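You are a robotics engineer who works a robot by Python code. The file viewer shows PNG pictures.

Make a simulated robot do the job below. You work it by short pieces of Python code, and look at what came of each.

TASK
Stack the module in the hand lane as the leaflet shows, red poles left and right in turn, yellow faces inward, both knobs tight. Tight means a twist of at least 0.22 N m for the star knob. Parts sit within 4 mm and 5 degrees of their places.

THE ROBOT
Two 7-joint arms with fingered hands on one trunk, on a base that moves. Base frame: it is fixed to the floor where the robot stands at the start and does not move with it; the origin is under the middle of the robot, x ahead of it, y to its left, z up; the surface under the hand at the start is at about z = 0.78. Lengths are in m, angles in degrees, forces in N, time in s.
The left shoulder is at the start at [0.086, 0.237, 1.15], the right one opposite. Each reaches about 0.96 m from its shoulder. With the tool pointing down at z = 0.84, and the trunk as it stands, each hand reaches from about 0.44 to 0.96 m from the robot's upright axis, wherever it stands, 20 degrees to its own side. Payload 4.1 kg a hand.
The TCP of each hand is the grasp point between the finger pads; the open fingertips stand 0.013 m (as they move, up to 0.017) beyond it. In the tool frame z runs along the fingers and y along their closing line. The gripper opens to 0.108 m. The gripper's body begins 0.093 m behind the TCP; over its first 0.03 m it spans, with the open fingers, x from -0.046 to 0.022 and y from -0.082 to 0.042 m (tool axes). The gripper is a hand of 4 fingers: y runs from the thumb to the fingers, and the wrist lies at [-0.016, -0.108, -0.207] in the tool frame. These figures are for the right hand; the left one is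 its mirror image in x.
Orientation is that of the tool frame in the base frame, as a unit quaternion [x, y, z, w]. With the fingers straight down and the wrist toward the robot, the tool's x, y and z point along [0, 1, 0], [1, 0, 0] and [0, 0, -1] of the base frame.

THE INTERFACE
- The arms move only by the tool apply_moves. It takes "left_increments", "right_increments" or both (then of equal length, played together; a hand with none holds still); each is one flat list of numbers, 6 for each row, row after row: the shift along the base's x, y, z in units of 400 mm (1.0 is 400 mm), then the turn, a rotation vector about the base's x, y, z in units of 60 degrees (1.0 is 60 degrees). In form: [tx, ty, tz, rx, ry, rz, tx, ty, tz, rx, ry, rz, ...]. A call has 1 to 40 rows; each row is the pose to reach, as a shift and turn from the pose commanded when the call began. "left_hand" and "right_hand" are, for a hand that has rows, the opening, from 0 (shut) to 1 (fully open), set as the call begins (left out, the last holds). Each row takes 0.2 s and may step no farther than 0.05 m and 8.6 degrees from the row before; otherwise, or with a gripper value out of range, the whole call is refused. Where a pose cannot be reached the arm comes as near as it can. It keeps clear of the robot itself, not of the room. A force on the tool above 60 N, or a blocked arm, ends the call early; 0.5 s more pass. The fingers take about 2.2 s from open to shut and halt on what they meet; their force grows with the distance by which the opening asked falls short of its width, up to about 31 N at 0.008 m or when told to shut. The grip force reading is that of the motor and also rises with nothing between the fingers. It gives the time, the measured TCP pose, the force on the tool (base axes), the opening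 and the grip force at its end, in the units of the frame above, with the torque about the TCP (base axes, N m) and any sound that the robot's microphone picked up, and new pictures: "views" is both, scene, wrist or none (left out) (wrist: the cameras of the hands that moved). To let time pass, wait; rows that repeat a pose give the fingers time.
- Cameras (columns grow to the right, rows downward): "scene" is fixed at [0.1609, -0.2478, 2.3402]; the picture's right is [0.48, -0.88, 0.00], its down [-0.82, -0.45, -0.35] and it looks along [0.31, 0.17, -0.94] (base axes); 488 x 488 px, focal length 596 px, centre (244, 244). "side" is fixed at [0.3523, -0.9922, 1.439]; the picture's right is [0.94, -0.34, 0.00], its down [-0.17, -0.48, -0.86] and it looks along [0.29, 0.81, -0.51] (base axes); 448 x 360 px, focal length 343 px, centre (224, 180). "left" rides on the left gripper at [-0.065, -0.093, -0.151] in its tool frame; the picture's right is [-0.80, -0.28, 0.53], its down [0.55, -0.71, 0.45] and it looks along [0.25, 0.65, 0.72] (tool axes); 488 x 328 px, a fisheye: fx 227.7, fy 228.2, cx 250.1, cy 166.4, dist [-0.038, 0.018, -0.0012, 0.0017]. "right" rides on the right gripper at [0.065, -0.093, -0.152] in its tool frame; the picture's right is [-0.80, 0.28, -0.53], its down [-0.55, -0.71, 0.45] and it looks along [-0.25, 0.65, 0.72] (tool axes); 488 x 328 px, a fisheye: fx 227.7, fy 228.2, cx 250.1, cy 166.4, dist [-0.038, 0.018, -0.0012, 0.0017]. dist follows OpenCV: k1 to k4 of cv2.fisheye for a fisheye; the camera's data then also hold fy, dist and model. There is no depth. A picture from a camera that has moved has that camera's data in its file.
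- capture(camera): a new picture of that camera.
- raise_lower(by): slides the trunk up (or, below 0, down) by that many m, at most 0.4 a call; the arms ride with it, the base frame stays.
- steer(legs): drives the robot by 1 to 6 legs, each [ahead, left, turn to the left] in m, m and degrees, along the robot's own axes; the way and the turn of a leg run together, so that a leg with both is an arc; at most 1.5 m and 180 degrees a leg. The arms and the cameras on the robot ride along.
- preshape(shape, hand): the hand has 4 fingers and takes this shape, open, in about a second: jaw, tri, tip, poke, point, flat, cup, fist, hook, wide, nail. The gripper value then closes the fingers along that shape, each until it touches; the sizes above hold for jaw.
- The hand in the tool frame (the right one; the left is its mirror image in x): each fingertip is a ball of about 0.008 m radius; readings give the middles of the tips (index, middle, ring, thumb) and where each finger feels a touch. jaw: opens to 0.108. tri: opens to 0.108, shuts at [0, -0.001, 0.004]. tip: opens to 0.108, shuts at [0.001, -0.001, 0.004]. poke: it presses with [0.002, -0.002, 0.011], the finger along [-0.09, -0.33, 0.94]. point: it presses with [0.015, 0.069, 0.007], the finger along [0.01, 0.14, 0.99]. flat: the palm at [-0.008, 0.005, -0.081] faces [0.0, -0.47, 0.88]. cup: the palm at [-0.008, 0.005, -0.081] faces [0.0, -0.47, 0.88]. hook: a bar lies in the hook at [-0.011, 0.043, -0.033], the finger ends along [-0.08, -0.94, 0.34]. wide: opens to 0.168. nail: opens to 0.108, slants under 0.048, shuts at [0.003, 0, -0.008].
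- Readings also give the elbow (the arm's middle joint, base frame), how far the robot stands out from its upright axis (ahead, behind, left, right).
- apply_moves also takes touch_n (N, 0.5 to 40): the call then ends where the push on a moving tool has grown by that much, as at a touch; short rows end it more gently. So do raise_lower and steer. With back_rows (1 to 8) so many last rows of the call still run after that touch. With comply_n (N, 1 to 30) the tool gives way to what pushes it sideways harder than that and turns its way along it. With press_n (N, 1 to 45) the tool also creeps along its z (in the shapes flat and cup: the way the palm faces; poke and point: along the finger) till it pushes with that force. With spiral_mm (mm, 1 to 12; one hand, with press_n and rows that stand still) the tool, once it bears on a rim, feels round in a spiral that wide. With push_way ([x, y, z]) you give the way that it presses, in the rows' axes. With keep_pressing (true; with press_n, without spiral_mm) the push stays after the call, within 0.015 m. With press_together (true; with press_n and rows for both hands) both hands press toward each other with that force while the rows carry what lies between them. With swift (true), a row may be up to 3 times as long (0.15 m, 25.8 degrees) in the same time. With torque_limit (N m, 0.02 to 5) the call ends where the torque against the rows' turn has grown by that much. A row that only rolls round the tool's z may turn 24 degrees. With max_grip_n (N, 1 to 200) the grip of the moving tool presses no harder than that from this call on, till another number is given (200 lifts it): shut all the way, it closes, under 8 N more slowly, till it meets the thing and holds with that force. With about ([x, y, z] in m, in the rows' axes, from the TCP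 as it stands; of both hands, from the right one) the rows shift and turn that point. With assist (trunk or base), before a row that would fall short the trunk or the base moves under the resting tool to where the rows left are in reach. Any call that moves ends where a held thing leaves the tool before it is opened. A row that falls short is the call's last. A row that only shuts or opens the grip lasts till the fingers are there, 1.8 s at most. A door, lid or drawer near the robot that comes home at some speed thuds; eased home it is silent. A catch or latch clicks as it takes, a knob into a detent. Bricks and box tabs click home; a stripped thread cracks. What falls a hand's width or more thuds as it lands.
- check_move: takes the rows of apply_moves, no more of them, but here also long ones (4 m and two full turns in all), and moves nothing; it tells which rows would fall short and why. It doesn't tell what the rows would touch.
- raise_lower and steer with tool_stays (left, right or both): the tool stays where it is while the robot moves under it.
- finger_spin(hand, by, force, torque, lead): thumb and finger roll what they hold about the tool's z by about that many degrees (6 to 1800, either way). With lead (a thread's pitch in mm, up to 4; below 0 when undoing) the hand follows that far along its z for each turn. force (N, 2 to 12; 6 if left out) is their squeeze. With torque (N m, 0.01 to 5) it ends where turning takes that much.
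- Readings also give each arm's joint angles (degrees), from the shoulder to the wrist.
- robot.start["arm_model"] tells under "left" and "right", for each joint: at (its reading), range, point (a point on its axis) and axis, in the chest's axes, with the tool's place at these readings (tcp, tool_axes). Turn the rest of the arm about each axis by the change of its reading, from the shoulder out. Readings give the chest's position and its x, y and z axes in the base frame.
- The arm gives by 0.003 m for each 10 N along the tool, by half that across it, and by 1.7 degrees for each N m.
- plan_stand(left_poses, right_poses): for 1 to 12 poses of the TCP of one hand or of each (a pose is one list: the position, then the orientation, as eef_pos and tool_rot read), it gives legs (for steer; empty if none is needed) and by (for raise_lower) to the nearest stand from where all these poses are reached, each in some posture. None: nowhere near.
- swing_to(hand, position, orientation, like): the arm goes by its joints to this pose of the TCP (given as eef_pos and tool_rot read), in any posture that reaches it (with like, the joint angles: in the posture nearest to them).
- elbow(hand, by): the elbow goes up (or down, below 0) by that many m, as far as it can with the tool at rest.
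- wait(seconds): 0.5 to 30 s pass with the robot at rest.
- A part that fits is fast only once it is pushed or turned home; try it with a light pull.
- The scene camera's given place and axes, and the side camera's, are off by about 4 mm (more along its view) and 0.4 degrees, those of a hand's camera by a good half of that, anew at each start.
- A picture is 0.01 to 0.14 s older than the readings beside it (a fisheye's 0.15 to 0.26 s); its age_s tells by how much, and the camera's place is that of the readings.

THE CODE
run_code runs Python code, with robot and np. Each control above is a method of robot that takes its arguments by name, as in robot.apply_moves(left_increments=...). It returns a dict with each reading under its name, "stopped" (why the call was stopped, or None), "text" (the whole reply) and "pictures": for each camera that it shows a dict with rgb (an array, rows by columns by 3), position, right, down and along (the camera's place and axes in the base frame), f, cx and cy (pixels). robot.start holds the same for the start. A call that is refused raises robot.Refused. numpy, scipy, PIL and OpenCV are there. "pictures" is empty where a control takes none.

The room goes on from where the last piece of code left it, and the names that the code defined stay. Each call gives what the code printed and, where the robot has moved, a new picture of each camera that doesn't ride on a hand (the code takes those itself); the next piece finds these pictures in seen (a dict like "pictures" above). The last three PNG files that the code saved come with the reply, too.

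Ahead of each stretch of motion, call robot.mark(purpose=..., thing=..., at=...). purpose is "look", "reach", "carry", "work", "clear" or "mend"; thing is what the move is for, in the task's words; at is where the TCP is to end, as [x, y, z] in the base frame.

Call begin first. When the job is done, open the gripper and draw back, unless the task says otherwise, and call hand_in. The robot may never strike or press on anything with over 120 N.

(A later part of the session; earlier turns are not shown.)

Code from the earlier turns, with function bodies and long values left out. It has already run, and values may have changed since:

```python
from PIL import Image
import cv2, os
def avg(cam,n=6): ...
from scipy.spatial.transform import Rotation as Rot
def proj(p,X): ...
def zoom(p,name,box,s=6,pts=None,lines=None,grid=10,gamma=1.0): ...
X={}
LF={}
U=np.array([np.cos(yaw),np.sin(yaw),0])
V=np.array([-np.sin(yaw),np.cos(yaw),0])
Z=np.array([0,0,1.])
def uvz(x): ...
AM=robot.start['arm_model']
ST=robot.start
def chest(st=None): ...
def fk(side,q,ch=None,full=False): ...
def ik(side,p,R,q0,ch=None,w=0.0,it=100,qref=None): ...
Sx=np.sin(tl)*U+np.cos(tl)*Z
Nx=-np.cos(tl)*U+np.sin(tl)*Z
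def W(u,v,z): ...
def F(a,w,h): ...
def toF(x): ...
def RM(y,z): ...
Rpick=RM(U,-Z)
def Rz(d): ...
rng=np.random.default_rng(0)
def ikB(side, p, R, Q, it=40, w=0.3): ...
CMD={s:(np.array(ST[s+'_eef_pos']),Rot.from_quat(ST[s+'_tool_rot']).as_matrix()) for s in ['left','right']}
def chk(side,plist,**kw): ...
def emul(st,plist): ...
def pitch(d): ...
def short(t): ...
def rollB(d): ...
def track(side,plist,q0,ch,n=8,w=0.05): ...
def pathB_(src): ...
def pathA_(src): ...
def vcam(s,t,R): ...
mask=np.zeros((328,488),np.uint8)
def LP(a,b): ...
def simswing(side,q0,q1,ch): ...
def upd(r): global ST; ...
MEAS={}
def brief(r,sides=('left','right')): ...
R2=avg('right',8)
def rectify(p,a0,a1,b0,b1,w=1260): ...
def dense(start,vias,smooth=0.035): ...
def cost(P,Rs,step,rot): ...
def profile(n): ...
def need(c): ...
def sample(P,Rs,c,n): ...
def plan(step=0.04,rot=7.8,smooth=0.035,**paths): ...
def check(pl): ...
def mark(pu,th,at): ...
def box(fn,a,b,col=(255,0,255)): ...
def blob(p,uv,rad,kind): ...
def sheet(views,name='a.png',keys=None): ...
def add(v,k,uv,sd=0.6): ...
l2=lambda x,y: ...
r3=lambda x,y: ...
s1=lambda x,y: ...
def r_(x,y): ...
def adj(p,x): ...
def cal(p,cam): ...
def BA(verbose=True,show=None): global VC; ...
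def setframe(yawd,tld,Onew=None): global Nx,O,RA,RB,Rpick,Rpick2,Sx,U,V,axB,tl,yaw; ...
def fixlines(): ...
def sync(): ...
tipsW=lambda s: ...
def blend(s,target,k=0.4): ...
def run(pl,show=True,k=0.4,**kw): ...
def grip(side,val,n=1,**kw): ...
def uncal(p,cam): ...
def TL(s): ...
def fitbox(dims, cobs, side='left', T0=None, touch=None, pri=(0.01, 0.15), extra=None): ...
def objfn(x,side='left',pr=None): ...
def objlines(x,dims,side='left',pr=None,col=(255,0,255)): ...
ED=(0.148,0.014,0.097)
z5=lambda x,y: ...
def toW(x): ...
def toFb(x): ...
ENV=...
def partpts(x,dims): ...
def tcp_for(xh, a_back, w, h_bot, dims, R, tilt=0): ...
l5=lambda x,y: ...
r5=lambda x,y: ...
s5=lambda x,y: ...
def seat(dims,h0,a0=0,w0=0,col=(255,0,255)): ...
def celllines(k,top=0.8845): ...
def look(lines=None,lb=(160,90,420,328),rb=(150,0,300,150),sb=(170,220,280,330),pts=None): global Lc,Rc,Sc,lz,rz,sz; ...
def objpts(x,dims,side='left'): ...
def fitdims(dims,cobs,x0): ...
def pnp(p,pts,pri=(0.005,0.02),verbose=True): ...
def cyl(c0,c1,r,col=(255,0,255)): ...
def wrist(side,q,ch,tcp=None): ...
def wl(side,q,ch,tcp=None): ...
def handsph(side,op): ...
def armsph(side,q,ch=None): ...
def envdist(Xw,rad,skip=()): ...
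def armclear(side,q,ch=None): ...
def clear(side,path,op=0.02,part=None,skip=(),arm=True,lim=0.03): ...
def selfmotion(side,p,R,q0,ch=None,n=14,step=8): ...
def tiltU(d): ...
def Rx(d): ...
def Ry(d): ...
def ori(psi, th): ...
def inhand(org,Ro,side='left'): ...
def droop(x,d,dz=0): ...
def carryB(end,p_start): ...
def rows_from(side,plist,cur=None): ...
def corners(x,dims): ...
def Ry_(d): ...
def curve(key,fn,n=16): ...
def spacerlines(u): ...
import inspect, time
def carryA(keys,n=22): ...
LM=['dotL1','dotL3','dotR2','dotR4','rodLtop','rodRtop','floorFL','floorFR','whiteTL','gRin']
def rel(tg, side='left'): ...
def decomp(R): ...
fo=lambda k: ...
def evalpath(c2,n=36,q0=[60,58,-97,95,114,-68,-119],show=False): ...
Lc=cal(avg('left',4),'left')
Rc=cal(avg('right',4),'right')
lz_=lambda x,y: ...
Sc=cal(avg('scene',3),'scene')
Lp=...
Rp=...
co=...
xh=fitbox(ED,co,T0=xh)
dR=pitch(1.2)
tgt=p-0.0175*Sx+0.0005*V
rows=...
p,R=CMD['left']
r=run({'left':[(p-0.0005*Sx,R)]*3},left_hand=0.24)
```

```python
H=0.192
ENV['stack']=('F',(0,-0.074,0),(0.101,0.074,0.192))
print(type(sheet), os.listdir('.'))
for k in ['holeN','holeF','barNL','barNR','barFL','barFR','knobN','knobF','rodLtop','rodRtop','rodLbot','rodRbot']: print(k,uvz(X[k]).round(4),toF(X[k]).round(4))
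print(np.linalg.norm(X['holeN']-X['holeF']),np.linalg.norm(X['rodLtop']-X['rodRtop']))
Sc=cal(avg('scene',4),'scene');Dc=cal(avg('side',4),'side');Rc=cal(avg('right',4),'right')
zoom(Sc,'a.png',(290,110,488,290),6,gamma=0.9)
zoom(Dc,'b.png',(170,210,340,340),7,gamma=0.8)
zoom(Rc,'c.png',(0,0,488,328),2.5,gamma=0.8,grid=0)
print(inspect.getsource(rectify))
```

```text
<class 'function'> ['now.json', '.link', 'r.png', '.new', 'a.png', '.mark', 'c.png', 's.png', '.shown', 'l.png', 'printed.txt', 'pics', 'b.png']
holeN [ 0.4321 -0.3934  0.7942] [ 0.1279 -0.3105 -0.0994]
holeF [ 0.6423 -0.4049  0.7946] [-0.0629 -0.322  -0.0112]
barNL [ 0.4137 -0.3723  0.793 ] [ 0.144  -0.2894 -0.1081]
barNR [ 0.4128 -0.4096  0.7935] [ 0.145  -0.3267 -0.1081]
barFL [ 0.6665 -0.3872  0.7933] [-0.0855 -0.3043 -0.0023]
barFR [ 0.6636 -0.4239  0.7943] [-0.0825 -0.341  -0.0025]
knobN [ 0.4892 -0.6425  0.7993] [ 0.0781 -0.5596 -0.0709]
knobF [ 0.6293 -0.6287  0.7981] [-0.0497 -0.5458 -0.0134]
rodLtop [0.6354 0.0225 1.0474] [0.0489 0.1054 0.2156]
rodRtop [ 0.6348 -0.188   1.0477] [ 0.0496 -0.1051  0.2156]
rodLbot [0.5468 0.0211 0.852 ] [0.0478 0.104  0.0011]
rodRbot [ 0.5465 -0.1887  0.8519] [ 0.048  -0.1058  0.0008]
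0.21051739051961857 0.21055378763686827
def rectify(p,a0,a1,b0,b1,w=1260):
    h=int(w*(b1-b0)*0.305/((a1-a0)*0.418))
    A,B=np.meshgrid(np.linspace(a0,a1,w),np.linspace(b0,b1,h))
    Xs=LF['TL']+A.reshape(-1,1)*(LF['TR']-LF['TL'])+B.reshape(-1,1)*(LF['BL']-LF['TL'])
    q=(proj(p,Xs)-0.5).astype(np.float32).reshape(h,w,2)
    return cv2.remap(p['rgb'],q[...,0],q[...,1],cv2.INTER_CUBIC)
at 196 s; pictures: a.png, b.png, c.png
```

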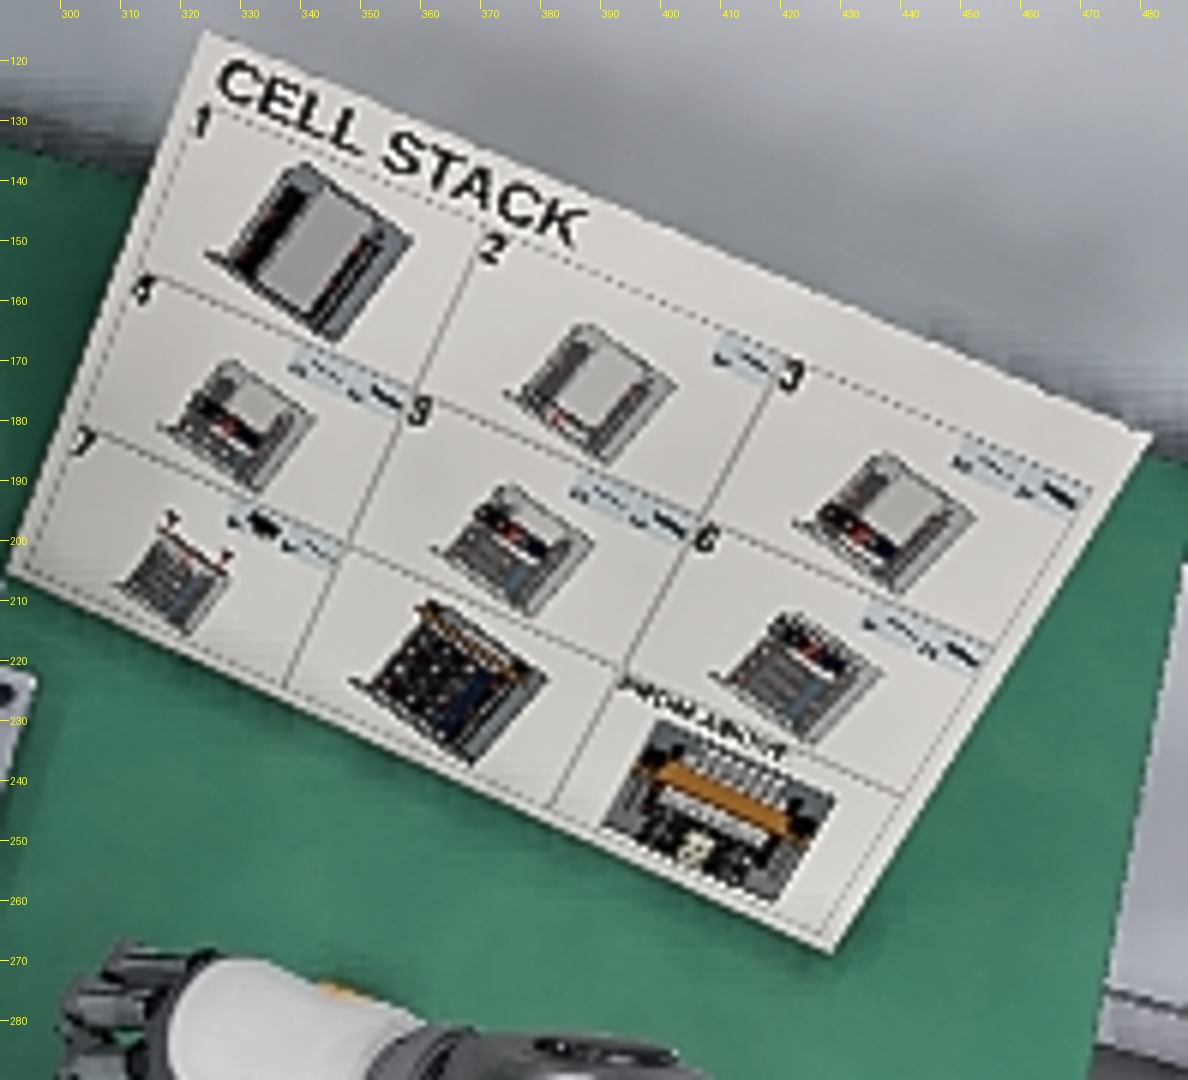

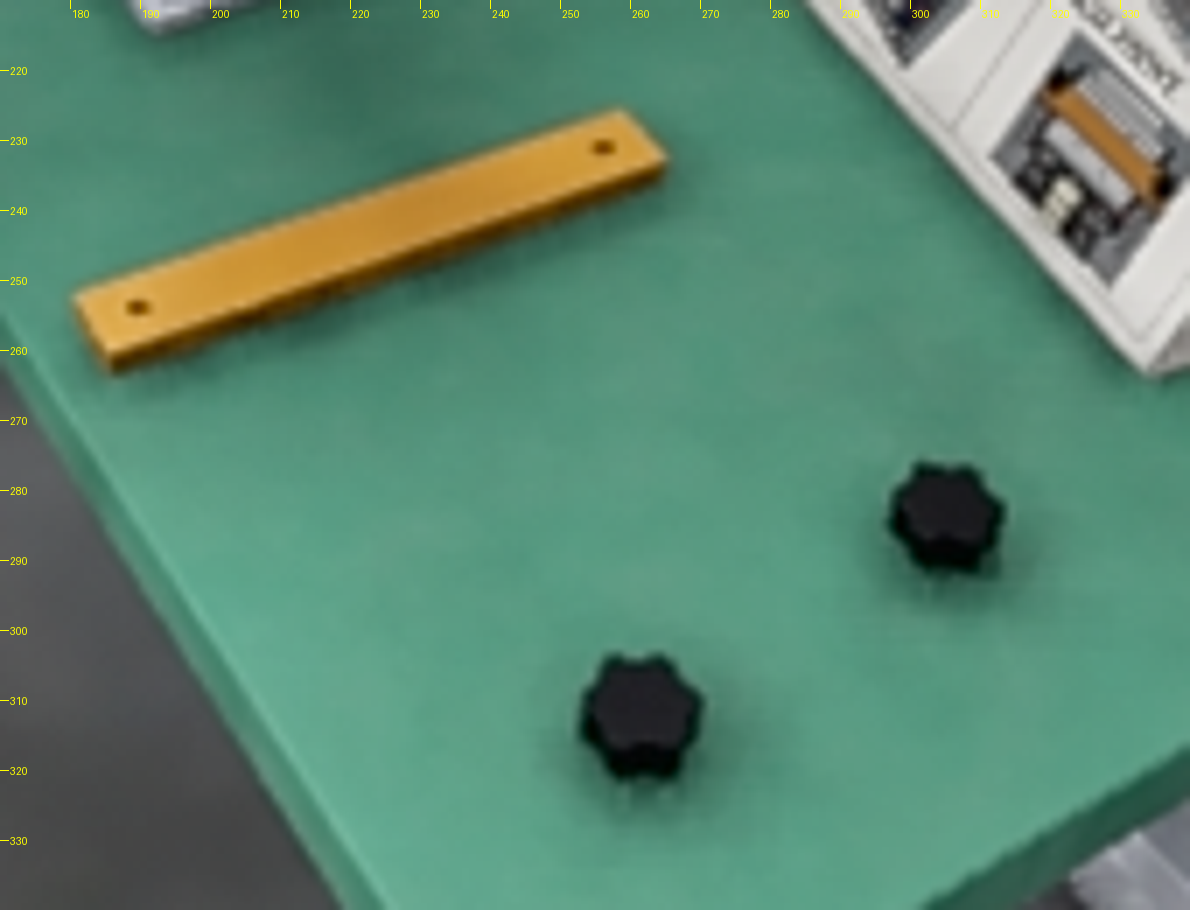

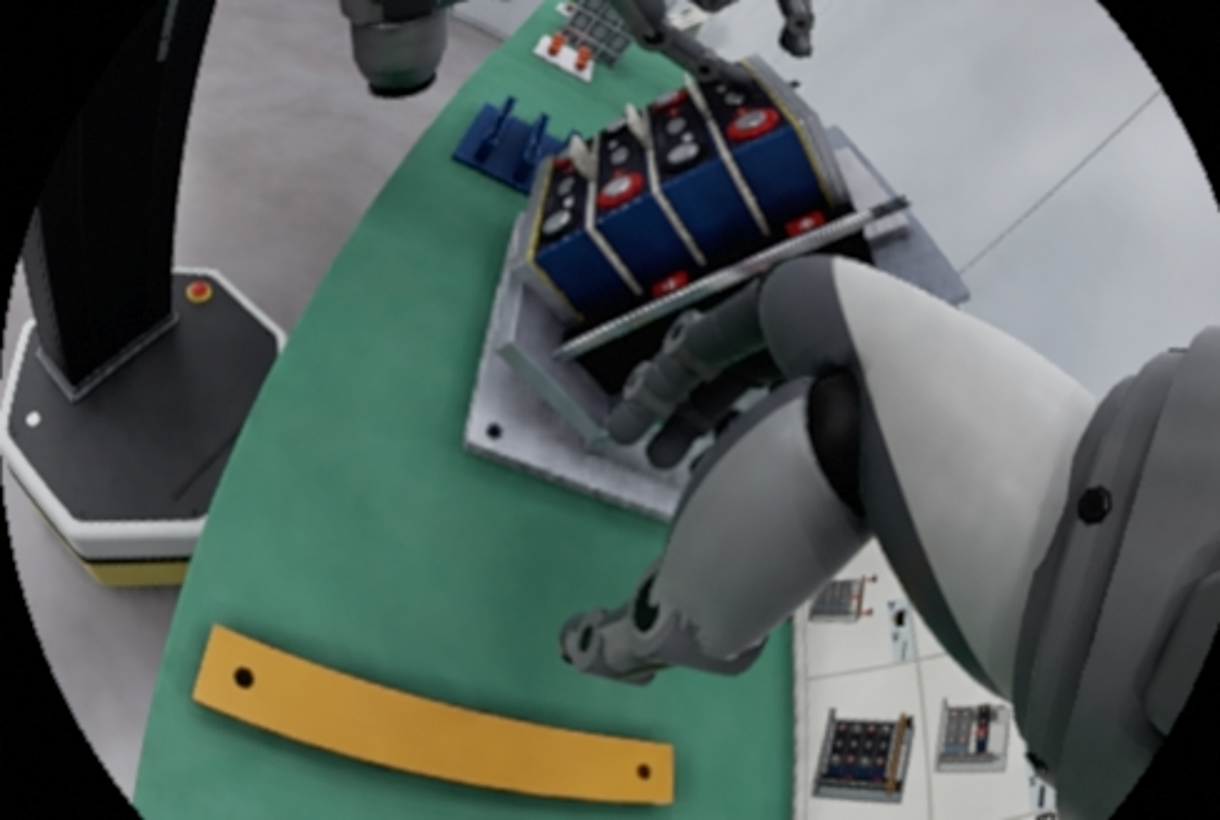

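```python
for nm in ['R0','R1','R2','R3','R4','R5']:
    p=globals().get(nm)
    if isinstance(p,dict): print(nm,uvz(p['position']).round(3),proj(p,np.array([LF['TL'],LF['TR'],LF['BL']])).round(0).tolist())
Image.fromarray(rectify(R2,0,0.68,0.62,1.0,1300)).save('a.png')
zoom(Rc,'b.png',(70,240,130,300),16,gamma=1.0)
zoom(Rc,'c.png',(325,60,385,110),16,gamma=1.0)
```

```text
R0 [ 0.483 -0.129  1.412] [[229.0, 96.0], [336.0, 177.0], [174.0, 178.0]]
R1 [ 0.542 -0.154  1.667] [[163.0, 144.0], [268.0, 192.0], [138.0, 209.0]]
R2 [ 0.577 -0.417  1.129] [[52.0, 12.0], [286.0, 64.0], [28.0, 187.0]]
R3 [ 0.446 -0.426  1.06 ] [[438.0, 183.0], [494.0, 383.0], [315.0, 215.0]]
R4 [ 0.447 -0.428  1.059] [[438.0, 183.0], [495.0, 383.0], [315.0, 215.0]]
R5 [ 0.446 -0.429  1.06 ] [[437.0, 183.0], [493.0, 382.0], [315.0, 214.0]]
at 196 s; pictures: a.png, b.png, c.png
```

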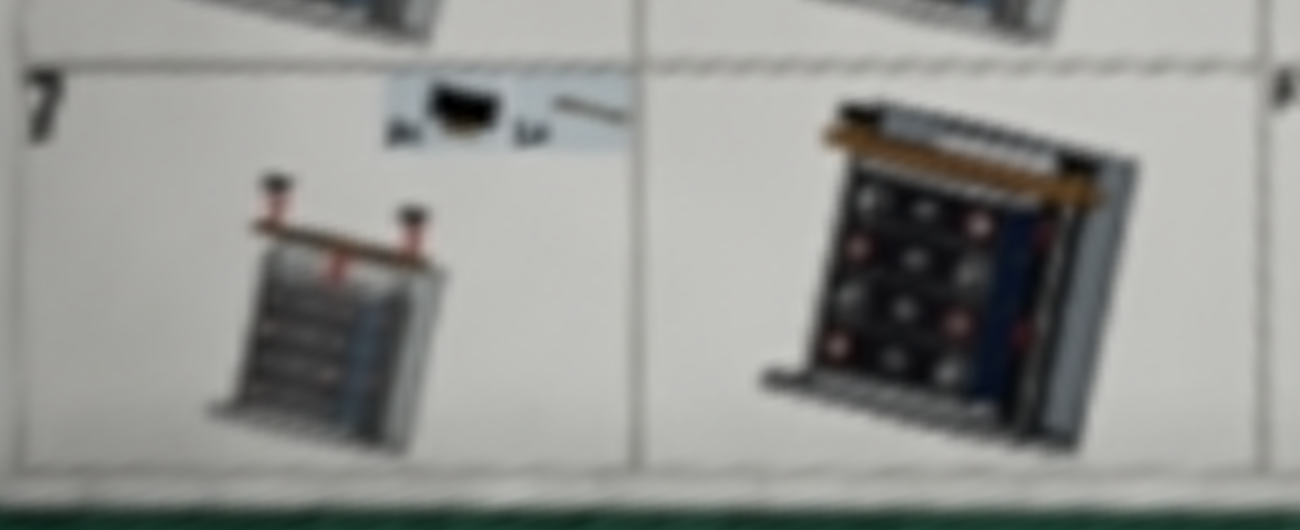

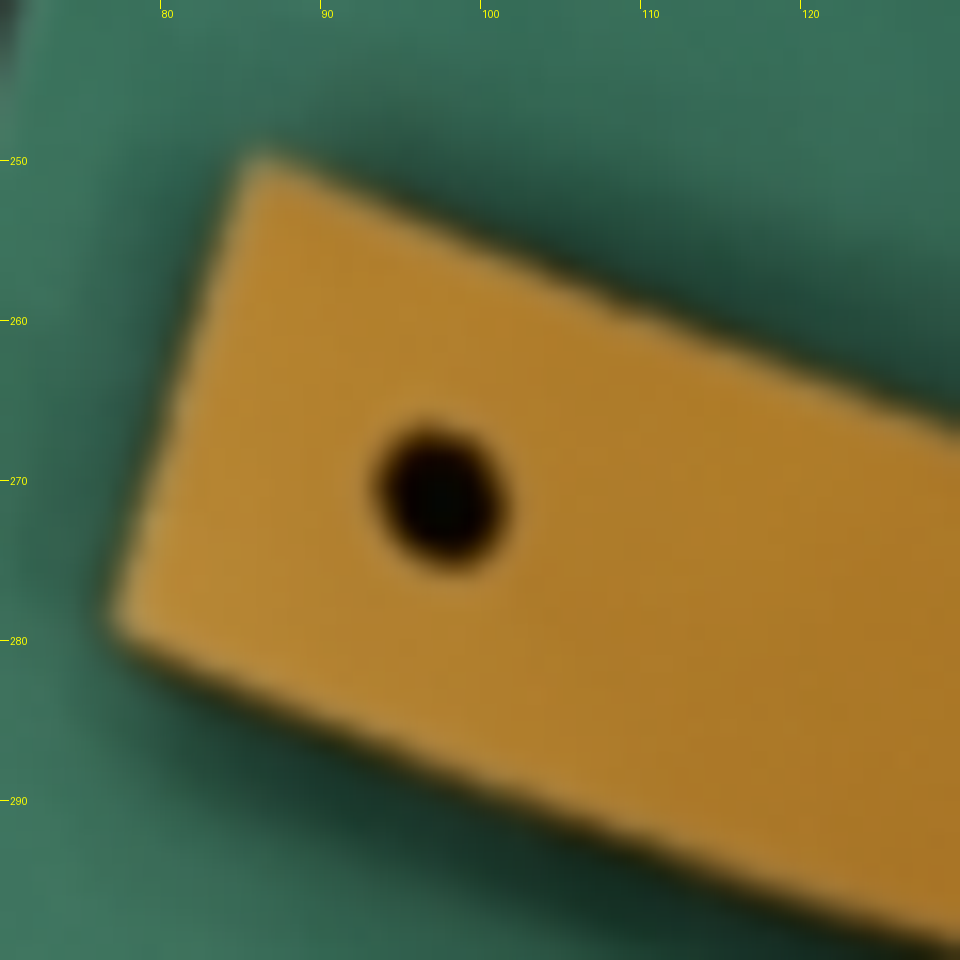

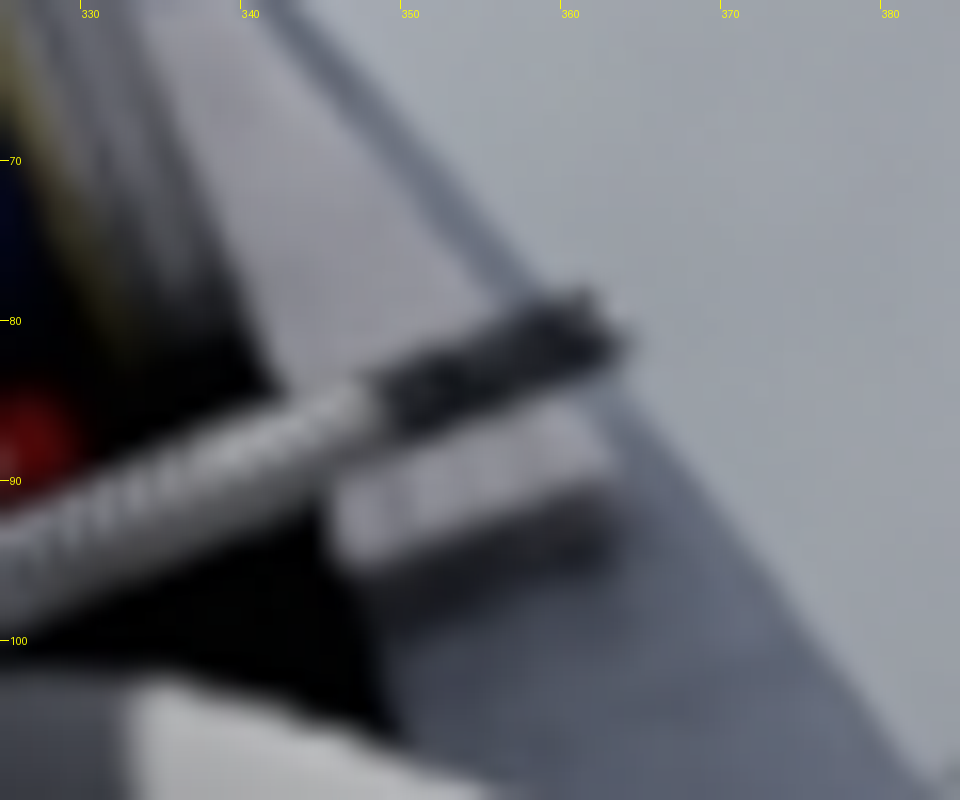

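```python
ch=chest();rg=np.array(AM['right']['range']);print(rg)
def bestik(side,p,R,ch,n=60):
    c,C=ch;rg=np.array(AM[side]['range'])
    Q,err,mg,pts=ikB(side,np.tile(C.T@(p-c),(n,1)),np.tile(C.T@R,(n,1,1)),rng.uniform(rg[:,0],rg[:,1],(n,7)),it=50,w=0.15)
    out={}
    for fam in (-1,1):
        m=(err<0.001)&(np.sign(Q[:,5])==fam)
        if m.any(): i=np.where(m)[0][mg[m].argmax()];out[fam]=(Q[i].round(0).astype(int).tolist(),int(mg[i]))
    return out
for nm,p in [('knobN',W(0.4892,-0.6425,0.796)),('knobF',W(0.6293,-0.6287,0.796))]:
    for psi in (-90,-60,-40,-20,0,20,45,90):
        print(nm,psi,bestik('right',p,Rz(psi)@Rpick,ch))
RK=lambda psi: Rot.from_rotvec(Sx*np.radians(psi)).as_matrix()@RM(-Nx,-Sx)
for nm,p in [('rodL',F(0.0488,0.105,0.225)),('rodR',F(0.0488,-0.105,0.225)),('bar',F(0.0488,0,0.204))]:
    for psi in ((-60,-30,0,30,60,90,120) if nm!='bar' else (0,180)):
        print(nm,psi,bestik('right',p,RK(psi),ch))
for psi in (87,-93): print('barpick',psi,bestik('right',W(0.537,-0.399,0.794),Rz(psi)@Rpick,ch))
```

```text
[[ -66.  170.]
 [ -23.  147.]
 [-147.  147.]
 [   2.  144.]
 [-164.  164.]
 [-115.  115.]
 [-172.  172.]]
knobN -90 {-1: ([22, 26, -21, 58, -5, -69, 90], 46), 1: ([54, 48, -97, 50, -128, 51, -67], 36)}
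knobN -60 {-1: ([25, 49, -57, 69, 14, -47, 93], 66), 1: ([62, 51, -117, 57, -135, 28, -68], 28)}
knobN -40 {-1: ([21, 50, -52, 68, 18, -33, 69], 66), 1: ([41, 58, -77, 56, -133, 21, -119], 31)}
knobN -20 {-1: ([19, 48, -39, 68, 41, -28, 22], 65), 1: ([35, 57, -82, 50, -43, 5, 137], 34)}
knobN 0 {-1: ([38, 58, -75, 63, 102, -13, -25], 60), 1: ([42, 57, -100, 56, 31, 12, 59], 46)}
knobN 20 {-1: ([29, 43, -26, 46, 90, -50, -67], 44), 1: ([44, 50, -109, 34, 18, 38, 63], 32)}
knobN 45 {}
knobN 90 {}
knobF -90 {}
knobF -60 {-1: ([53, 34, -105, 38, 45, -31, 103], 35), 1: ([60, 6, 127, 41, 117, 16, 154], 17)}
knobF -40 {-1: ([53, 37, -110, 39, 41, -15, 95], 36), 1: ([55, 8, 122, 37, 144, 25, 117], 19)}
knobF -20 {-1: ([54, 36, -106, 36, 93, -7, 25], 33), 1: ([52, 16, 125, 24, 143, 32, 100], 20)}
knobF 0 {}
knobF 20 {}
knobF 45 {}
knobF 90 {}
rodL -60 {-1: ([96, -6, -98, 68, 92, -96, 124], 16), 1: ([95, -9, -97, 41, -93, 97, -81], 14)}
rodL -30 {-1: ([90, 4, -92, 84, 76, -87, 105], 27), 1: ([88, 2, -84, 60, -107, 88, -98], 25)}
rodL 0 {-1: ([93, 12, -98, 92, 77, -62, 83], 35), 1: ([77, 9, -70, 69, -115, 81, -127], 31)}
rodL 30 {-1: ([79, 16, -83, 91, 78, -61, 44], 39), 1: ([80, 14, -81, 66, -89, 60, -162], 9)}
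rodL 60 {-1: ([86, 15, -88, 79, 112, -51, -5], 38), 1: ([92, 13, -114, 61, -27, 45, 138], 33)}
rodL 90 {-1: ([81, 7, -78, 57, 126, -73, -47], 29), 1: ([88, 5, -118, 42, -11, 70, 102], 27)}
rodL 120 {}
rodR -60 {-1: ([96, 19, -108, 89, 88, -86, 120], 29), 1: ([96, 18, -108, 64, -90, 85, -83], 29)}
rodR -30 {-1: ([94, 29, -106, 99, 77, -70, 99], 40), 1: ([97, 26, -109, 75, -90, 66, -105], 37)}
rodR 0 {-1: ([83, 37, -94, 101, 73, -63, 66], 42), 1: ([88, 35, -98, 77, -90, 57, -139], 32)}
rodR 30 {-1: ([82, 39, -91, 95, 92, -52, 24], 48), 1: ([101, 31, -132, 77, -26, 31, 154], 14)}
rodR 60 {-1: ([79, 35, -84, 80, 117, -61, -24], 46), 1: ([78, 33, -94, 59, -48, 63, 131], 40)}
rodR 90 {-1: ([78, 24, -78, 57, 129, -84, -62], 31), 1: ([83, 22, -116, 41, -18, 81, 90], 31)}
rodR 120 {}
bar 0 {-1: ([80, 25, -90, 100, 67, -70, 75], 44), 1: ([73, 22, -73, 77, -113, 77, -132], 38)}
bar 180 {}
barpick 87 {-1: ([49, 39, -74, 57, 117, -60, -101], 47), 1: ([49, 36, -92, 35, -38, 62, 52], 32)}
barpick -93 {-1: ([17, 5, -24, 69, -25, -88, 101], 26), 1: ([65, 30, -110, 65, -123, 70, -37], 36)}
at 196 s; pictures: none, as the robot has not moved
```

```python
ENV['bar']=('W',(0.412,-0.425,0.78),(0.667,-0.372,0.794))
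print({k:uvz(v).round(3) for k,v in LF.items()})
ENV['leaf']=('W',(0.74,-0.66,0.78),(1.0,-0.17,1.03))
bc=0.5*(X['holeN']+X['holeF']);bd=(X['holeF']-X['holeN']);bd[2]=0;bd/=np.linalg.norm(bd);byaw=np.degrees(np.arctan2(bd@V,bd@U));print(uvz(bc),byaw)
qn=np.array(ST['right_joint angles'])
def sw(q0,q1,n=12,pr=True):
    hs=handsph('right',0.065);out=[]
    for t in np.linspace(0,1,n+1):
        q=q0+(q1-q0)*t;p,R=fk('right',q,ch)
        Xw=p+hs[:,:3]@R.T;d=envdist(Xw,hs[:,3]);k=min(d,key=lambda k:d[k].min())
        if pr: print('  ',uvz(p).round(3),'z',uvz(R[:,2]).round(2),'y',uvz(R[:,1]).round(2),k,round(d[k].min()*1000),armclear('right',q,ch))
for psi,seed in ((90+byaw,[55,45,-85,70,115,-55,-95]),(90+byaw,[70,45,-115,70,140,-45,-115]),(-90+byaw,[35,15,-50,80,0,-85,105])):
    q1,e_,er=ik('right',bc+0.075*Z,Rz(psi)@Rpick,np.array(seed,float),ch);print(psi,q1.round(0),e_)
    sw(qn,q1)
```

```text
{'TL': array([ 0.97 , -0.219,  1.045]), 'TR': array([ 0.902, -0.632,  1.044]), 'BR': array([ 0.754, -0.608,  0.778]), 'BL': array([ 0.822, -0.195,  0.78 ])}
[ 0.5372 -0.3991  0.7944] -3.1417374183994173
86.85826258160058 [ 55.  49. -81.  73. 121. -56. -93.] 1.1575959918902246e-05
   [ 0.533 -0.336  0.927] z [ 0.04  0.14 -0.99] y [0.27 0.95 0.14] rodR 101 ('leaf', 189, 0)
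   [ 0.584 -0.354  0.925] z [ 0.2   0.06 -0.98] y [0.31 0.94 0.12] back 107 ('leaf', 178, 0)
   [ 0.623 -0.379  0.923] z [ 0.31 -0.04 -0.95] y [0.37 0.93 0.08] leaf 84 ('leaf', 168, 0)
   [ 0.65  -0.408  0.92 ] z [ 0.36 -0.15 -0.92] y [0.43 0.9  0.02] leaf 55 ('leaf', 161, 0)
   [ 0.663 -0.437  0.914] z [ 0.36 -0.25 -0.9 ] y [ 0.48  0.88 -0.05] leaf 40 ('leaf', 155, 0)
   [ 0.665 -0.462  0.906] z [ 0.33 -0.34 -0.88] y [ 0.52  0.85 -0.13] leaf 37 ('leaf', 150, 0)
   [ 0.656 -0.481  0.895] z [ 0.27 -0.4  -0.88] y [ 0.52  0.83 -0.21] leaf 46 ('leaf', 147, 0)
   [ 0.639 -0.49   0.883] z [ 0.21 -0.42 -0.88] y [ 0.5   0.82 -0.27] leaf 63 ('leaf', 146, 0)
   [ 0.618 -0.49   0.871] z [ 0.14 -0.41 -0.9 ] y [ 0.45  0.84 -0.31] bar 58 ('leaf', 145, 0)
   [ 0.596 -0.479  0.862] z [ 0.08 -0.36 -0.93] y [ 0.37  0.88 -0.31] bar 45 ('leaf', 146, 0)
   [ 0.573 -0.459  0.858] z [ 0.03 -0.27 -0.96] y [ 0.27  0.93 -0.26] bar 41 ('leaf', 148, 0)
   [ 0.553 -0.432  0.86 ] z [ 0.   -0.15 -0.99] y [ 0.17  0.97 -0.15] bar 47 ('leaf', 150, 0)
   [ 0.537 -0.399  0.869] z [-0. -0. -1.] y [ 0.05  1.   -0.  ] bar 65 ('leaf', 154, 0)
86.85826258160058 [  70.   46. -108.   68.  150.  -48. -108.] 0.00010256141249178722
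   [ 0.533 -0.336  0.927] z [ 0.04  0.14 -0.99] y [0.27 0.95 0.14] rodR 101 ('leaf', 189, 0)
   [ 0.584 -0.364  0.925] z [ 0.2   0.05 -0.98] y [0.32 0.94 0.11] bar 116 ('leaf', 178, 0)
   [ 0.622 -0.399  0.922] z [ 0.29 -0.07 -0.95] y [0.38 0.92 0.05] leaf 85 ('leaf', 169, 0)
   [ 0.646 -0.437  0.918] z [ 0.34 -0.19 -0.92] y [ 0.44  0.9  -0.02] leaf 59 ('leaf', 163, 0)
   [ 0.655 -0.472  0.912] z [ 0.33 -0.31 -0.89] y [ 0.49  0.87 -0.11] leaf 48 ('leaf', 158, 0)
   [ 0.653 -0.502  0.903] z [ 0.29 -0.4  -0.87] y [ 0.51  0.83 -0.21] leaf 49 ('leaf', 155, 0)
   [ 0.64  -0.522  0.892] z [ 0.23 -0.45 -0.86] y [ 0.51  0.81 -0.29] leaf 62 ('leaf', 153, 0)
   [ 0.621 -0.531  0.881] z [ 0.16 -0.47 -0.87] y [ 0.47  0.81 -0.36] table 70 ('leaf', 152, 0)
   [ 0.599 -0.527  0.869] z [ 0.09 -0.46 -0.89] y [ 0.41  0.83 -0.39] table 59 ('leaf', 153, 0)
   [ 0.577 -0.51   0.861] z [ 0.03 -0.4  -0.92] y [ 0.33  0.87 -0.37] table 52 ('leaf', 154, 0)
   [ 0.558 -0.481  0.856] z [-0.   -0.3  -0.95] y [ 0.24  0.93 -0.3 ] bar 41 ('leaf', 156, 0)
   [ 0.544 -0.444  0.859] z [-0.02 -0.17 -0.99] y [ 0.14  0.97 -0.17] bar 46 ('leaf', 151, 2)
   [ 0.537 -0.399  0.87 ] z [ 0.  0. -1.] y [0.05 1.   0.  ] bar 65 ('leaf', 144, 2)
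-93.14173741839942 [  23.   21.  -43.   87.   -2. -105.  113.] 6.139450292091536e-05
   [ 0.533 -0.336  0.927] z [ 0.04  0.14 -0.99] y [0.27 0.95 0.14] rodR 101 ('leaf', 189, 0)
   [ 0.562 -0.307  0.904] z [ 0.06  0.08 -0.99] y [0.39 0.92 0.1 ] rodR 64 ('leaf', 173, 0)
   [ 0.59  -0.281  0.889] z [ 0.08  0.04 -1.  ] y [0.53 0.85 0.08] back 31 ('leaf', 161, 0)
   [ 0.617 -0.259  0.881] z [ 0.09  0.01 -1.  ] y [0.67 0.74 0.07] back 3 ('rodR', 139, 0)
   [ 0.641 -0.244  0.878] z [ 0.11 -0.   -0.99] y [0.8  0.59 0.09] back -5 ('rodR', 110, 0)
   [ 0.662 -0.237  0.88 ] z [ 0.12 -0.01 -0.99] y [0.91 0.39 0.11] back -6 ('rodR', 88, 0)
   [ 0.677 -0.241  0.884] z [ 0.12 -0.   -0.99] y [0.98 0.16 0.12] back 6 ('rodR', 73, 0)
   [ 0.684 -0.254  0.888] z [ 0.13  0.   -0.99] y [ 0.99 -0.11  0.13] stack 1 ('stack', 62, 2)
   [ 0.681 -0.276  0.89 ] z [ 0.13  0.01 -0.99] y [ 0.92 -0.38  0.11] rodR 2 ('stack', 49, 2)
   [ 0.666 -0.306  0.89 ] z [ 0.12  0.01 -0.99] y [ 0.77 -0.63  0.08] rodR -10 ('stack', 43, 2)
   [ 0.637 -0.338  0.885] z [ 0.1   0.01 -1.  ] y [ 0.54 -0.84  0.04] rodR 13 ('stack', 42, 2)
   [ 0.594 -0.371  0.878] z [ 0.06  0.01 -1.  ] y [ 0.26 -0.97  0.01] rodR 51 ('stack', 47, 2)
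   [ 0.537 -0.399  0.869] z [ 0.  0. -1.] y [-0.05 -1.   -0.  ] bar 65 ('stack', 57, 2)
at 196 s; pictures: none, as the robot has not moved
```

```python
Rbp=Rz(90+byaw)@Rpick;Rbl=RM(-Nx,-Sx)
BD=(0.252,0.036,0.012)
xb=np.array([0,-0.003,0.0,0,0,0.])
def barpts(p,R):
    g=np.array([[a,b,c] for a in np.linspace(-0.126,0.126,22) for b in (-0.021,-0.003,0.015) for c in (0,0.012)]);return p+g@R.T
tgP=(bc*[1,1,0]+0.7935*Z,Rbp)
tr=track('right',[(bc+0.06*Z+0.01*V,Rbp),tgP,(bc+0.1*Z,Rbp),(bc+0.2*Z,Rbp),(bc+0.3*Z,Rbp)],qn,ch,n=6)
for t in tr: print(t,armclear('right',t[0],ch))
print(chk('right',[(bc+0.06*Z+0.01*V,Rbp),tgP]))
def sw2(q0,q1,n=14):
    hs=handsph('right',0.036)
    for t in np.linspace(0,1,n+1):
        q=q0+(q1-q0)*t;p,R=fk('right',q,ch)
        d=envdist(barpts(p,R),0,skip=('bar',));k=min(d,key=lambda k:d[k].min())
        print('  ',uvz(p).round(3),'z',uvz(R[:,2]).round(2),'x',uvz(R[:,0]).round(2),k,round(d[k].min()*1000))
for i in (3,4):
    q0_=tr[i][0]
    q1,e_,er=ik('right',F(0.055,0,0.275),Rbl,np.array([82,25,-95,105,66,-68,72.]),ch);print(q0_,q1.round(0))
    sw2(q0_,q1)
```

```text
(array([  70.,   43., -133.,   61.,    3.,   47.,   41.]), 13, np.float64(0.0), array([ 0.33, -0.48,  1.32])) ('leaf', 138, 0)
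(array([  59.,   36., -126.,   42.,   -2.,   54.,   41.]), 15, np.float64(0.0), array([ 0.31, -0.46,  1.24])) ('leaf', 132, 0)
(array([  69.,   49., -121.,   63.,  -13.,   50.,   51.]), 22, np.float64(0.0), array([ 0.3 , -0.51,  1.33])) ('leaf', 152, 0)
(array([  77.,   58., -119.,   75.,  -20.,   52.,   60.]), 26, np.float64(0.0), array([ 0.28, -0.53,  1.4 ])) ('leaf', 213, 0)
(array([  85.,   65., -116.,   81.,  -25.,   57.,   69.]), 29, np.float64(0.0), array([ 0.25, -0.54,  1.46])) ('leaf', 276, 2)
every row is in reach
right fingertips at the last pose, as now bent (base frame): [[0.589, -0.252, 0.789], [0.608, -0.249, 0.789], [0.625, -0.246, 0.794], [0.613, -0.33, 0.791]]
[  77.   58. -119.   75.  -20.   52.   60.] [ 88.  26. -88.  98.  76. -70.  72.]
   [ 0.532 -0.398  0.993] z [-0.01  0.01 -1.  ] x [-1.    0.05  0.01] leaf 81
   [ 0.59  -0.362  1.011] z [ 0.1   0.05 -0.99] x [-0.98  0.18 -0.09] leaf 23
   [ 0.641 -0.33   1.031] z [ 0.19  0.08 -0.98] x [-0.94  0.31 -0.16] leaf 5
   [ 0.686 -0.302  1.053] z [ 0.26  0.1  -0.96] x [-0.88  0.44 -0.19] leaf 20
   [ 0.723 -0.278  1.073] z [ 0.3   0.1  -0.95] x [-0.8   0.57 -0.19] rodR 1
   [ 0.752 -0.257  1.09 ] z [ 0.32  0.11 -0.94] x [-0.71  0.68 -0.16] rodR 15
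   [ 0.774 -0.238  1.103] z [ 0.31  0.1  -0.94] x [-0.62  0.78 -0.12] back 30
   [ 0.787 -0.22   1.111] z [ 0.29  0.1  -0.95] x [-0.52  0.85 -0.07] back 45
   [ 0.793 -0.202  1.115] z [ 0.24  0.1  -0.97] x [-0.41  0.91 -0.01] back 62
   [ 0.789 -0.183  1.114] z [ 0.16  0.09 -0.98] x [-0.31  0.95  0.04] leaf 64
   [ 0.777 -0.163  1.111] z [ 0.07  0.09 -0.99] x [-0.22  0.97  0.07] leaf 58
   [ 0.757 -0.142  1.107] z [-0.04  0.08 -1.  ] x [-0.14  0.99  0.09] leaf 53
   [ 0.729 -0.121  1.103] z [-0.16  0.07 -0.99] x [-0.07  0.99  0.08] back 49
   [ 0.695 -0.101  1.101] z [-0.29  0.04 -0.96] x [-0.02  1.    0.05] back 41
   [ 0.655 -0.083  1.104] z [-0.42  0.   -0.91] x [-0.  1.  0.] rodL 47
[  85.   65. -116.   81.  -25.   57.   69.] [ 88.  26. -88.  98.  76. -70.  72.]
   [ 0.536 -0.404  1.092] z [-0.  0. -1.] x [-1.    0.07  0.  ] leaf 92
   [ 0.592 -0.364  1.108] z [ 0.11  0.06 -0.99] x [-0.98  0.18 -0.1 ] leaf 82
   [ 0.642 -0.328  1.126] z [ 0.21  0.11 -0.97] x [-0.94  0.3  -0.17] leaf 98
   [ 0.686 -0.297  1.145] z [ 0.29  0.14 -0.95] x [-0.88  0.43 -0.2 ] rodR 86
   [ 0.723 -0.271  1.162] z [ 0.34  0.16 -0.93] x [-0.81  0.55 -0.2 ] rodR 76
   [ 0.754 -0.249  1.174] z [ 0.37  0.17 -0.92] x [-0.72  0.67 -0.17] rodR 89
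   [ 0.777 -0.23   1.181] z [ 0.37  0.17 -0.91] x [-0.63  0.77 -0.12] back 106
   [ 0.793 -0.213  1.182] z [ 0.35  0.16 -0.92] x [-0.53  0.85 -0.06] back 116
   [ 0.8   -0.196  1.177] z [ 0.3   0.15 -0.94] x [-0.43  0.9   0.01] back 122
   [ 0.798 -0.179  1.166] z [ 0.23  0.14 -0.96] x [-0.32  0.94  0.06] leaf 112
   [ 0.786 -0.16   1.152] z [ 0.13  0.12 -0.98] x [-0.22  0.97  0.09] leaf 95
   [ 0.766 -0.141  1.136] z [ 0.01  0.11 -0.99] x [-0.14  0.99  0.1 ] leaf 81
   [ 0.736 -0.12   1.122] z [-0.12  0.08 -0.99] x [-0.06  0.99  0.09] back 67
   [ 0.699 -0.101  1.11 ] z [-0.27  0.05 -0.96] x [-0.02  1.    0.06] back 49
   [ 0.655 -0.083  1.104] z [-0.42  0.   -0.91] x [-0.  1.  0.] rodL 47
at 196 s; pictures: scene, side
```

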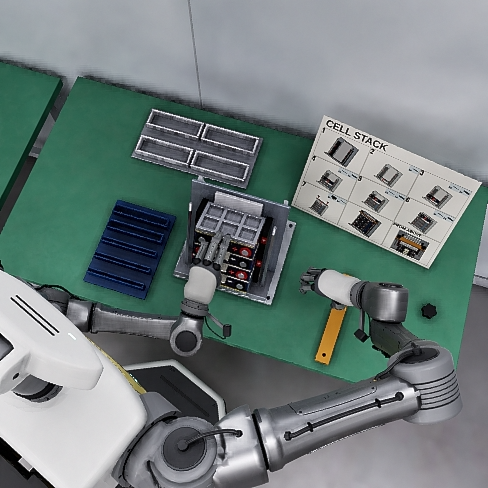

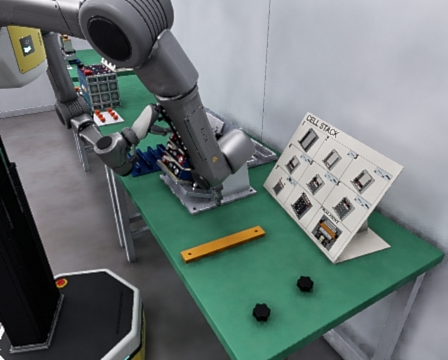

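```python
def fb(k): # u,v,z, yaw psi, lean th (toward the lane's tilt, about V), side lean about U
    return W(*k[:3]),pitch(-k[4])@tiltU(k[5])@Rz(k[3])@Rpick
print(np.degrees(Rot.from_matrix(fb([0,0,0,0,24.7,0])[1]@Rbl.T).as_rotvec()))
hov=F(0.0488,0,0.245);e=uvz(hov);s=uvz(tgP[0]);ps0=90+byaw
pre=[(bc+0.06*Z+0.01*V,Rbp),tgP]
for nm,c in {
 'plain':[[*s,ps0,0,0],[s[0],s[1],0.86,ps0,0,0],[0.545,-0.375,1.02,72,3,0],[0.58,-0.27,1.105,40,12,0],[0.625,-0.14,1.12,10,22,0],[0.652,-0.086,1.10,0,24.7,0],[*e,0,24.7,0]],
 'lean':[[*s,ps0,0,0],[s[0],s[1],0.86,ps0,0,0],[0.56,-0.37,1.03,72,-12,6],[0.61,-0.27,1.13,45,-18,8],[0.65,-0.14,1.14,15,5,4],[0.655,-0.086,1.10,0,24.7,0],[*e,0,24.7,0]],
 }.items():
    pb=curve(c,fb,30)
    tr=track('right',pre+pb,qn,ch,n=3)
    print(nm)
    for t in tr[1::3]: print('  ',t)
    print(chk('right',pre+pb))
```

```text
[-0.  0.  0.]
plain
   (array([  61.,   36., -132.,   44.,    5.,   53.,   38.]), 12, np.float64(0.0), array([ 0.32, -0.45,  1.25]))
   (array([  61.,   41., -122.,   50.,   -8.,   52.,   45.]), 24, np.float64(0.0), array([ 0.31, -0.48,  1.27]))
   (array([  66.,   49., -117.,   61.,  -17.,   50.,   53.]), 29, np.float64(0.0), array([ 0.29, -0.51,  1.31]))
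   (array([  75.,   59., -115.,   78.,  -23.,   45.,   73.]), 32, np.float64(0.0), array([ 0.27, -0.54,  1.39]))
   (array([  85.,   62., -117.,   89.,  -28.,   36.,   99.]), 30, np.float64(0.0), array([ 0.27, -0.53,  1.45]))
   (array([ 100.,   54., -127.,   96.,  -35.,   24.,  138.]), 20, np.float64(0.0), array([ 0.32, -0.49,  1.52]))
   (array([ 117.,   33., -144.,   97.,  -23.,   15.,  165.]), 3, np.float64(0.0), array([ 0.39, -0.35,  1.59]))
   (array([ 125.,   16., -147.,   93.,   -4.,   17.,  172.]), 0, np.float64(0.064), array([ 0.42, -0.23,  1.61]))
   (array([ 128.,    6., -147.,   90.,    9.,   20.,  172.]), 0, np.float64(0.135), array([ 0.43, -0.16,  1.6 ]))
   (array([ 127.,    4., -147.,   89.,   11.,   19.,  172.]), 0, np.float64(0.144), array([ 0.43, -0.15,  1.59]))
   (array([ 126.,    3., -147.,   89.,   11.,   17.,  172.]), 0, np.float64(0.145), array([ 0.43, -0.15,  1.58]))
right hand would fall short: row 23, 24, 25, 26, 27, 28, 29, 30, 31, 32 (row 23: joint 3, 7 at its end (1 is at the shoulder); short by 0.016 m and 5.0 degrees; another posture of the arm reaches the last pose; with assist the robot looks for a place from which the rows are in reach)
right fingertips at the last pose, as now bent (base frame): [[0.684, 0.056, 1.053], [0.688, 0.038, 1.053], [0.694, 0.022, 1.057], [0.616, 0.03, 1.089]]
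lean
   (array([  61.,   36., -132.,   44.,    5.,   53.,   38.]), 12, np.float64(0.0), array([ 0.32, -0.45,  1.25]))
   (array([  61.,   41., -122.,   50.,   -8.,   52.,   45.]), 24, np.float64(0.0), array([ 0.31, -0.48,  1.27]))
   (array([  65.,   49., -116.,   62.,  -17.,   50.,   52.]), 30, np.float64(0.0), array([ 0.29, -0.51,  1.31]))
   (array([  68.,   63., -107.,   83.,  -18.,   40.,   59.]), 38, np.float64(0.0), array([ 0.23, -0.55,  1.37]))
   (array([  71.,   69., -102.,   97.,  -17.,   25.,   71.]), 45, np.float64(0.0), array([ 0.21, -0.56,  1.41]))
   (array([  77.,   67., -104.,  109.,  -15.,    2.,   87.]), 35, np.float64(0.0), array([ 0.23, -0.55,  1.43]))
   (array([ 100.,   51., -123.,  114.,    9.,  -19.,  104.]), 24, np.float64(0.0), array([ 0.33, -0.48,  1.51]))
   (array([ 117.,   31., -132.,  111.,   52.,  -19.,  102.]), 15, np.float64(0.0), array([ 0.4 , -0.34,  1.59]))
   (array([ 116.,   19., -123.,   99.,   98.,  -34.,   74.]), 20, np.float64(0.0), array([ 0.44, -0.27,  1.57]))
   (array([ 110.,   20., -118.,   97.,   94.,  -40.,   75.]), 28, np.float64(0.0), array([ 0.44, -0.28,  1.53]))
   (array([ 106.,   21., -115.,   98.,   88.,  -44.,   78.]), 31, np.float64(0.0), array([ 0.45, -0.3 ,  1.51]))
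every row is in reach
right fingertips at the last pose, as now bent (base frame): [[0.684, 0.056, 1.053], [0.688, 0.038, 1.053], [0.694, 0.022, 1.057], [0.616, 0.03, 1.089]]
at 196 s; pictures: scene, side
```

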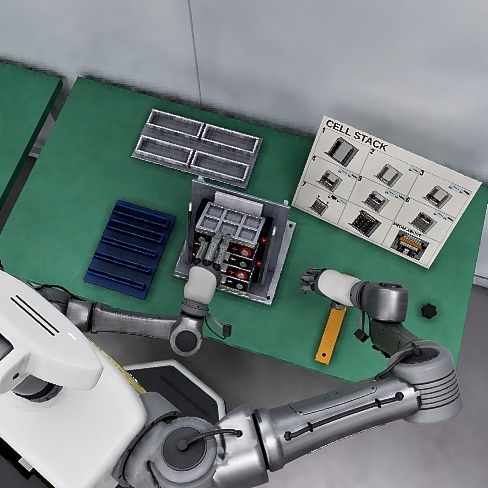

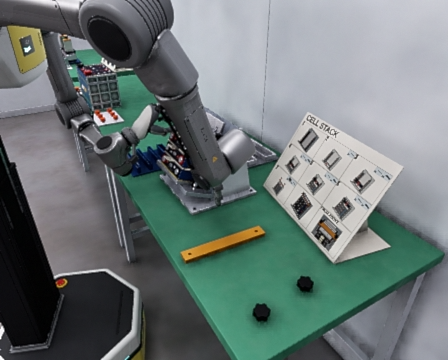

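```python
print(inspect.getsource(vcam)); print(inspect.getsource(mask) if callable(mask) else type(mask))
Lc=cal(avg('left',3),'left')
pl_,Rl_=MEAS['left']
def movedcam(c,old,new):
    dR=new[1]@old[1].T;q=dict(c);q['position']=new[0]+dR@(np.array(c['position'])-old[0])
    for k in ('right','down','along'): q[k]=dR@np.array(c[k])
    return q
hr=handsph('right',0.05);hl=handsph('left',0.026)
fut=[(F(0.0488,0,h_),Rbl) for h_ in (0.204,0.25)]+[(F(0.0488,w_,h_),RK(ps)) for w_ in (0.105,-0.105) for h_ in (0.22,0.27) for ps in (-30,0,30)]
def hhd(pl):
    A=pl[0]+hl[:,:3]@pl[1].T;m=9
    for p,R in fut:
        B=p+hr[:,:3]@R.T;m=min(m,(np.linalg.norm(A[:,None]-B[None],axis=-1)-hl[:,3,None]-hr[None,:,3]).min())
    return m
for a_,w_,h_,th_,yw in [(0.17,0.14,0.21,70,0),(0.17,0.16,0.22,70,0),(0.18,0.14,0.2,68,0),(0.16,0.17,0.2,65,0),(0.18,0.06,0.19,76,0),(0.17,0.10,0.19,72,10),(0.16,0.12,0.19,70,15),(0.15,0.19,0.22,65,0)]:
    P=(F(a_,w_,h_),Rot.from_rotvec(Sx*np.radians(yw)).as_matrix()@pitch(th_)@Rpick);cm=movedcam(Lc,MEAS['left'],P)
    tr=track('left',[P],ST['left_joint angles'],ch,n=8)
    print((a_,w_,h_,th_,yw),'cam',toF(cm['position']).round(3),'px',proj(cm,np.array([X['rodLtop'],X['rodRtop']])).round(0).tolist(),'d',[round(np.linalg.norm(X[k]-cm['position']),3) for k in('rodLtop','rodRtop')],'hh',round(hhd(P)*1000),tr[-1][:3])
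zoom(Lc,'a.png',(0,0,488,328),2.5,gamma=0.7,grid=20)
```

```text
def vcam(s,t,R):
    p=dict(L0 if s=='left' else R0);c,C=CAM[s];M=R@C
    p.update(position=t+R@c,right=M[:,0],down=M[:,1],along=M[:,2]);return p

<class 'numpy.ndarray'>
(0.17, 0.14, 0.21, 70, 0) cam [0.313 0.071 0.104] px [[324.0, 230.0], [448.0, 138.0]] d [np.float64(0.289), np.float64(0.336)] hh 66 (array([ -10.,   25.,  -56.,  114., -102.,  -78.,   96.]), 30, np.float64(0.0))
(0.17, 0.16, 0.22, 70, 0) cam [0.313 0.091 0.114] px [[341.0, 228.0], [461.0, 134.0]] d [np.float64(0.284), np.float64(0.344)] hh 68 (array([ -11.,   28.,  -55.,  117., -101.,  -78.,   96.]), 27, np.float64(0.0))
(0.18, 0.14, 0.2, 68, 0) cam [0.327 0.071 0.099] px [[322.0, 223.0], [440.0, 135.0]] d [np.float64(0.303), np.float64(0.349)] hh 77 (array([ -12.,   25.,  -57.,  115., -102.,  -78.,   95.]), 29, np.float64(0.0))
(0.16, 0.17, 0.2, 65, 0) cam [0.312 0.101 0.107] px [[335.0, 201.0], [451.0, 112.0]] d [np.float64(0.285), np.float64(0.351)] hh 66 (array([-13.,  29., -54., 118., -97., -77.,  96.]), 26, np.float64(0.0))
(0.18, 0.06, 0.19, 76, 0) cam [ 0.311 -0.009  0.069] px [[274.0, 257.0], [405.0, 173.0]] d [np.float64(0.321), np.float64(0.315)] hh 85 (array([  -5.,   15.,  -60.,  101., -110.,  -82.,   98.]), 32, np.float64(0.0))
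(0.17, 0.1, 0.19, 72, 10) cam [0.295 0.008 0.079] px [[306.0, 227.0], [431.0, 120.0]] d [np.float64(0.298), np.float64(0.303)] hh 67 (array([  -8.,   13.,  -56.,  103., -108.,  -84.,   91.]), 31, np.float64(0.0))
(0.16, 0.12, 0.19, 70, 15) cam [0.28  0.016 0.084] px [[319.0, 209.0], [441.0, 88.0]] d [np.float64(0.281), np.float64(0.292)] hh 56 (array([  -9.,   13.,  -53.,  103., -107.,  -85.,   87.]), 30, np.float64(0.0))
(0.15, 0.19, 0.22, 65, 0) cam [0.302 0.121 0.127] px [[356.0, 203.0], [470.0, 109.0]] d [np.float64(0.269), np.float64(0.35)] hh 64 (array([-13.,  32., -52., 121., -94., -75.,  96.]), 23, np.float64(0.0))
at 196 s; pictures: a.png
```

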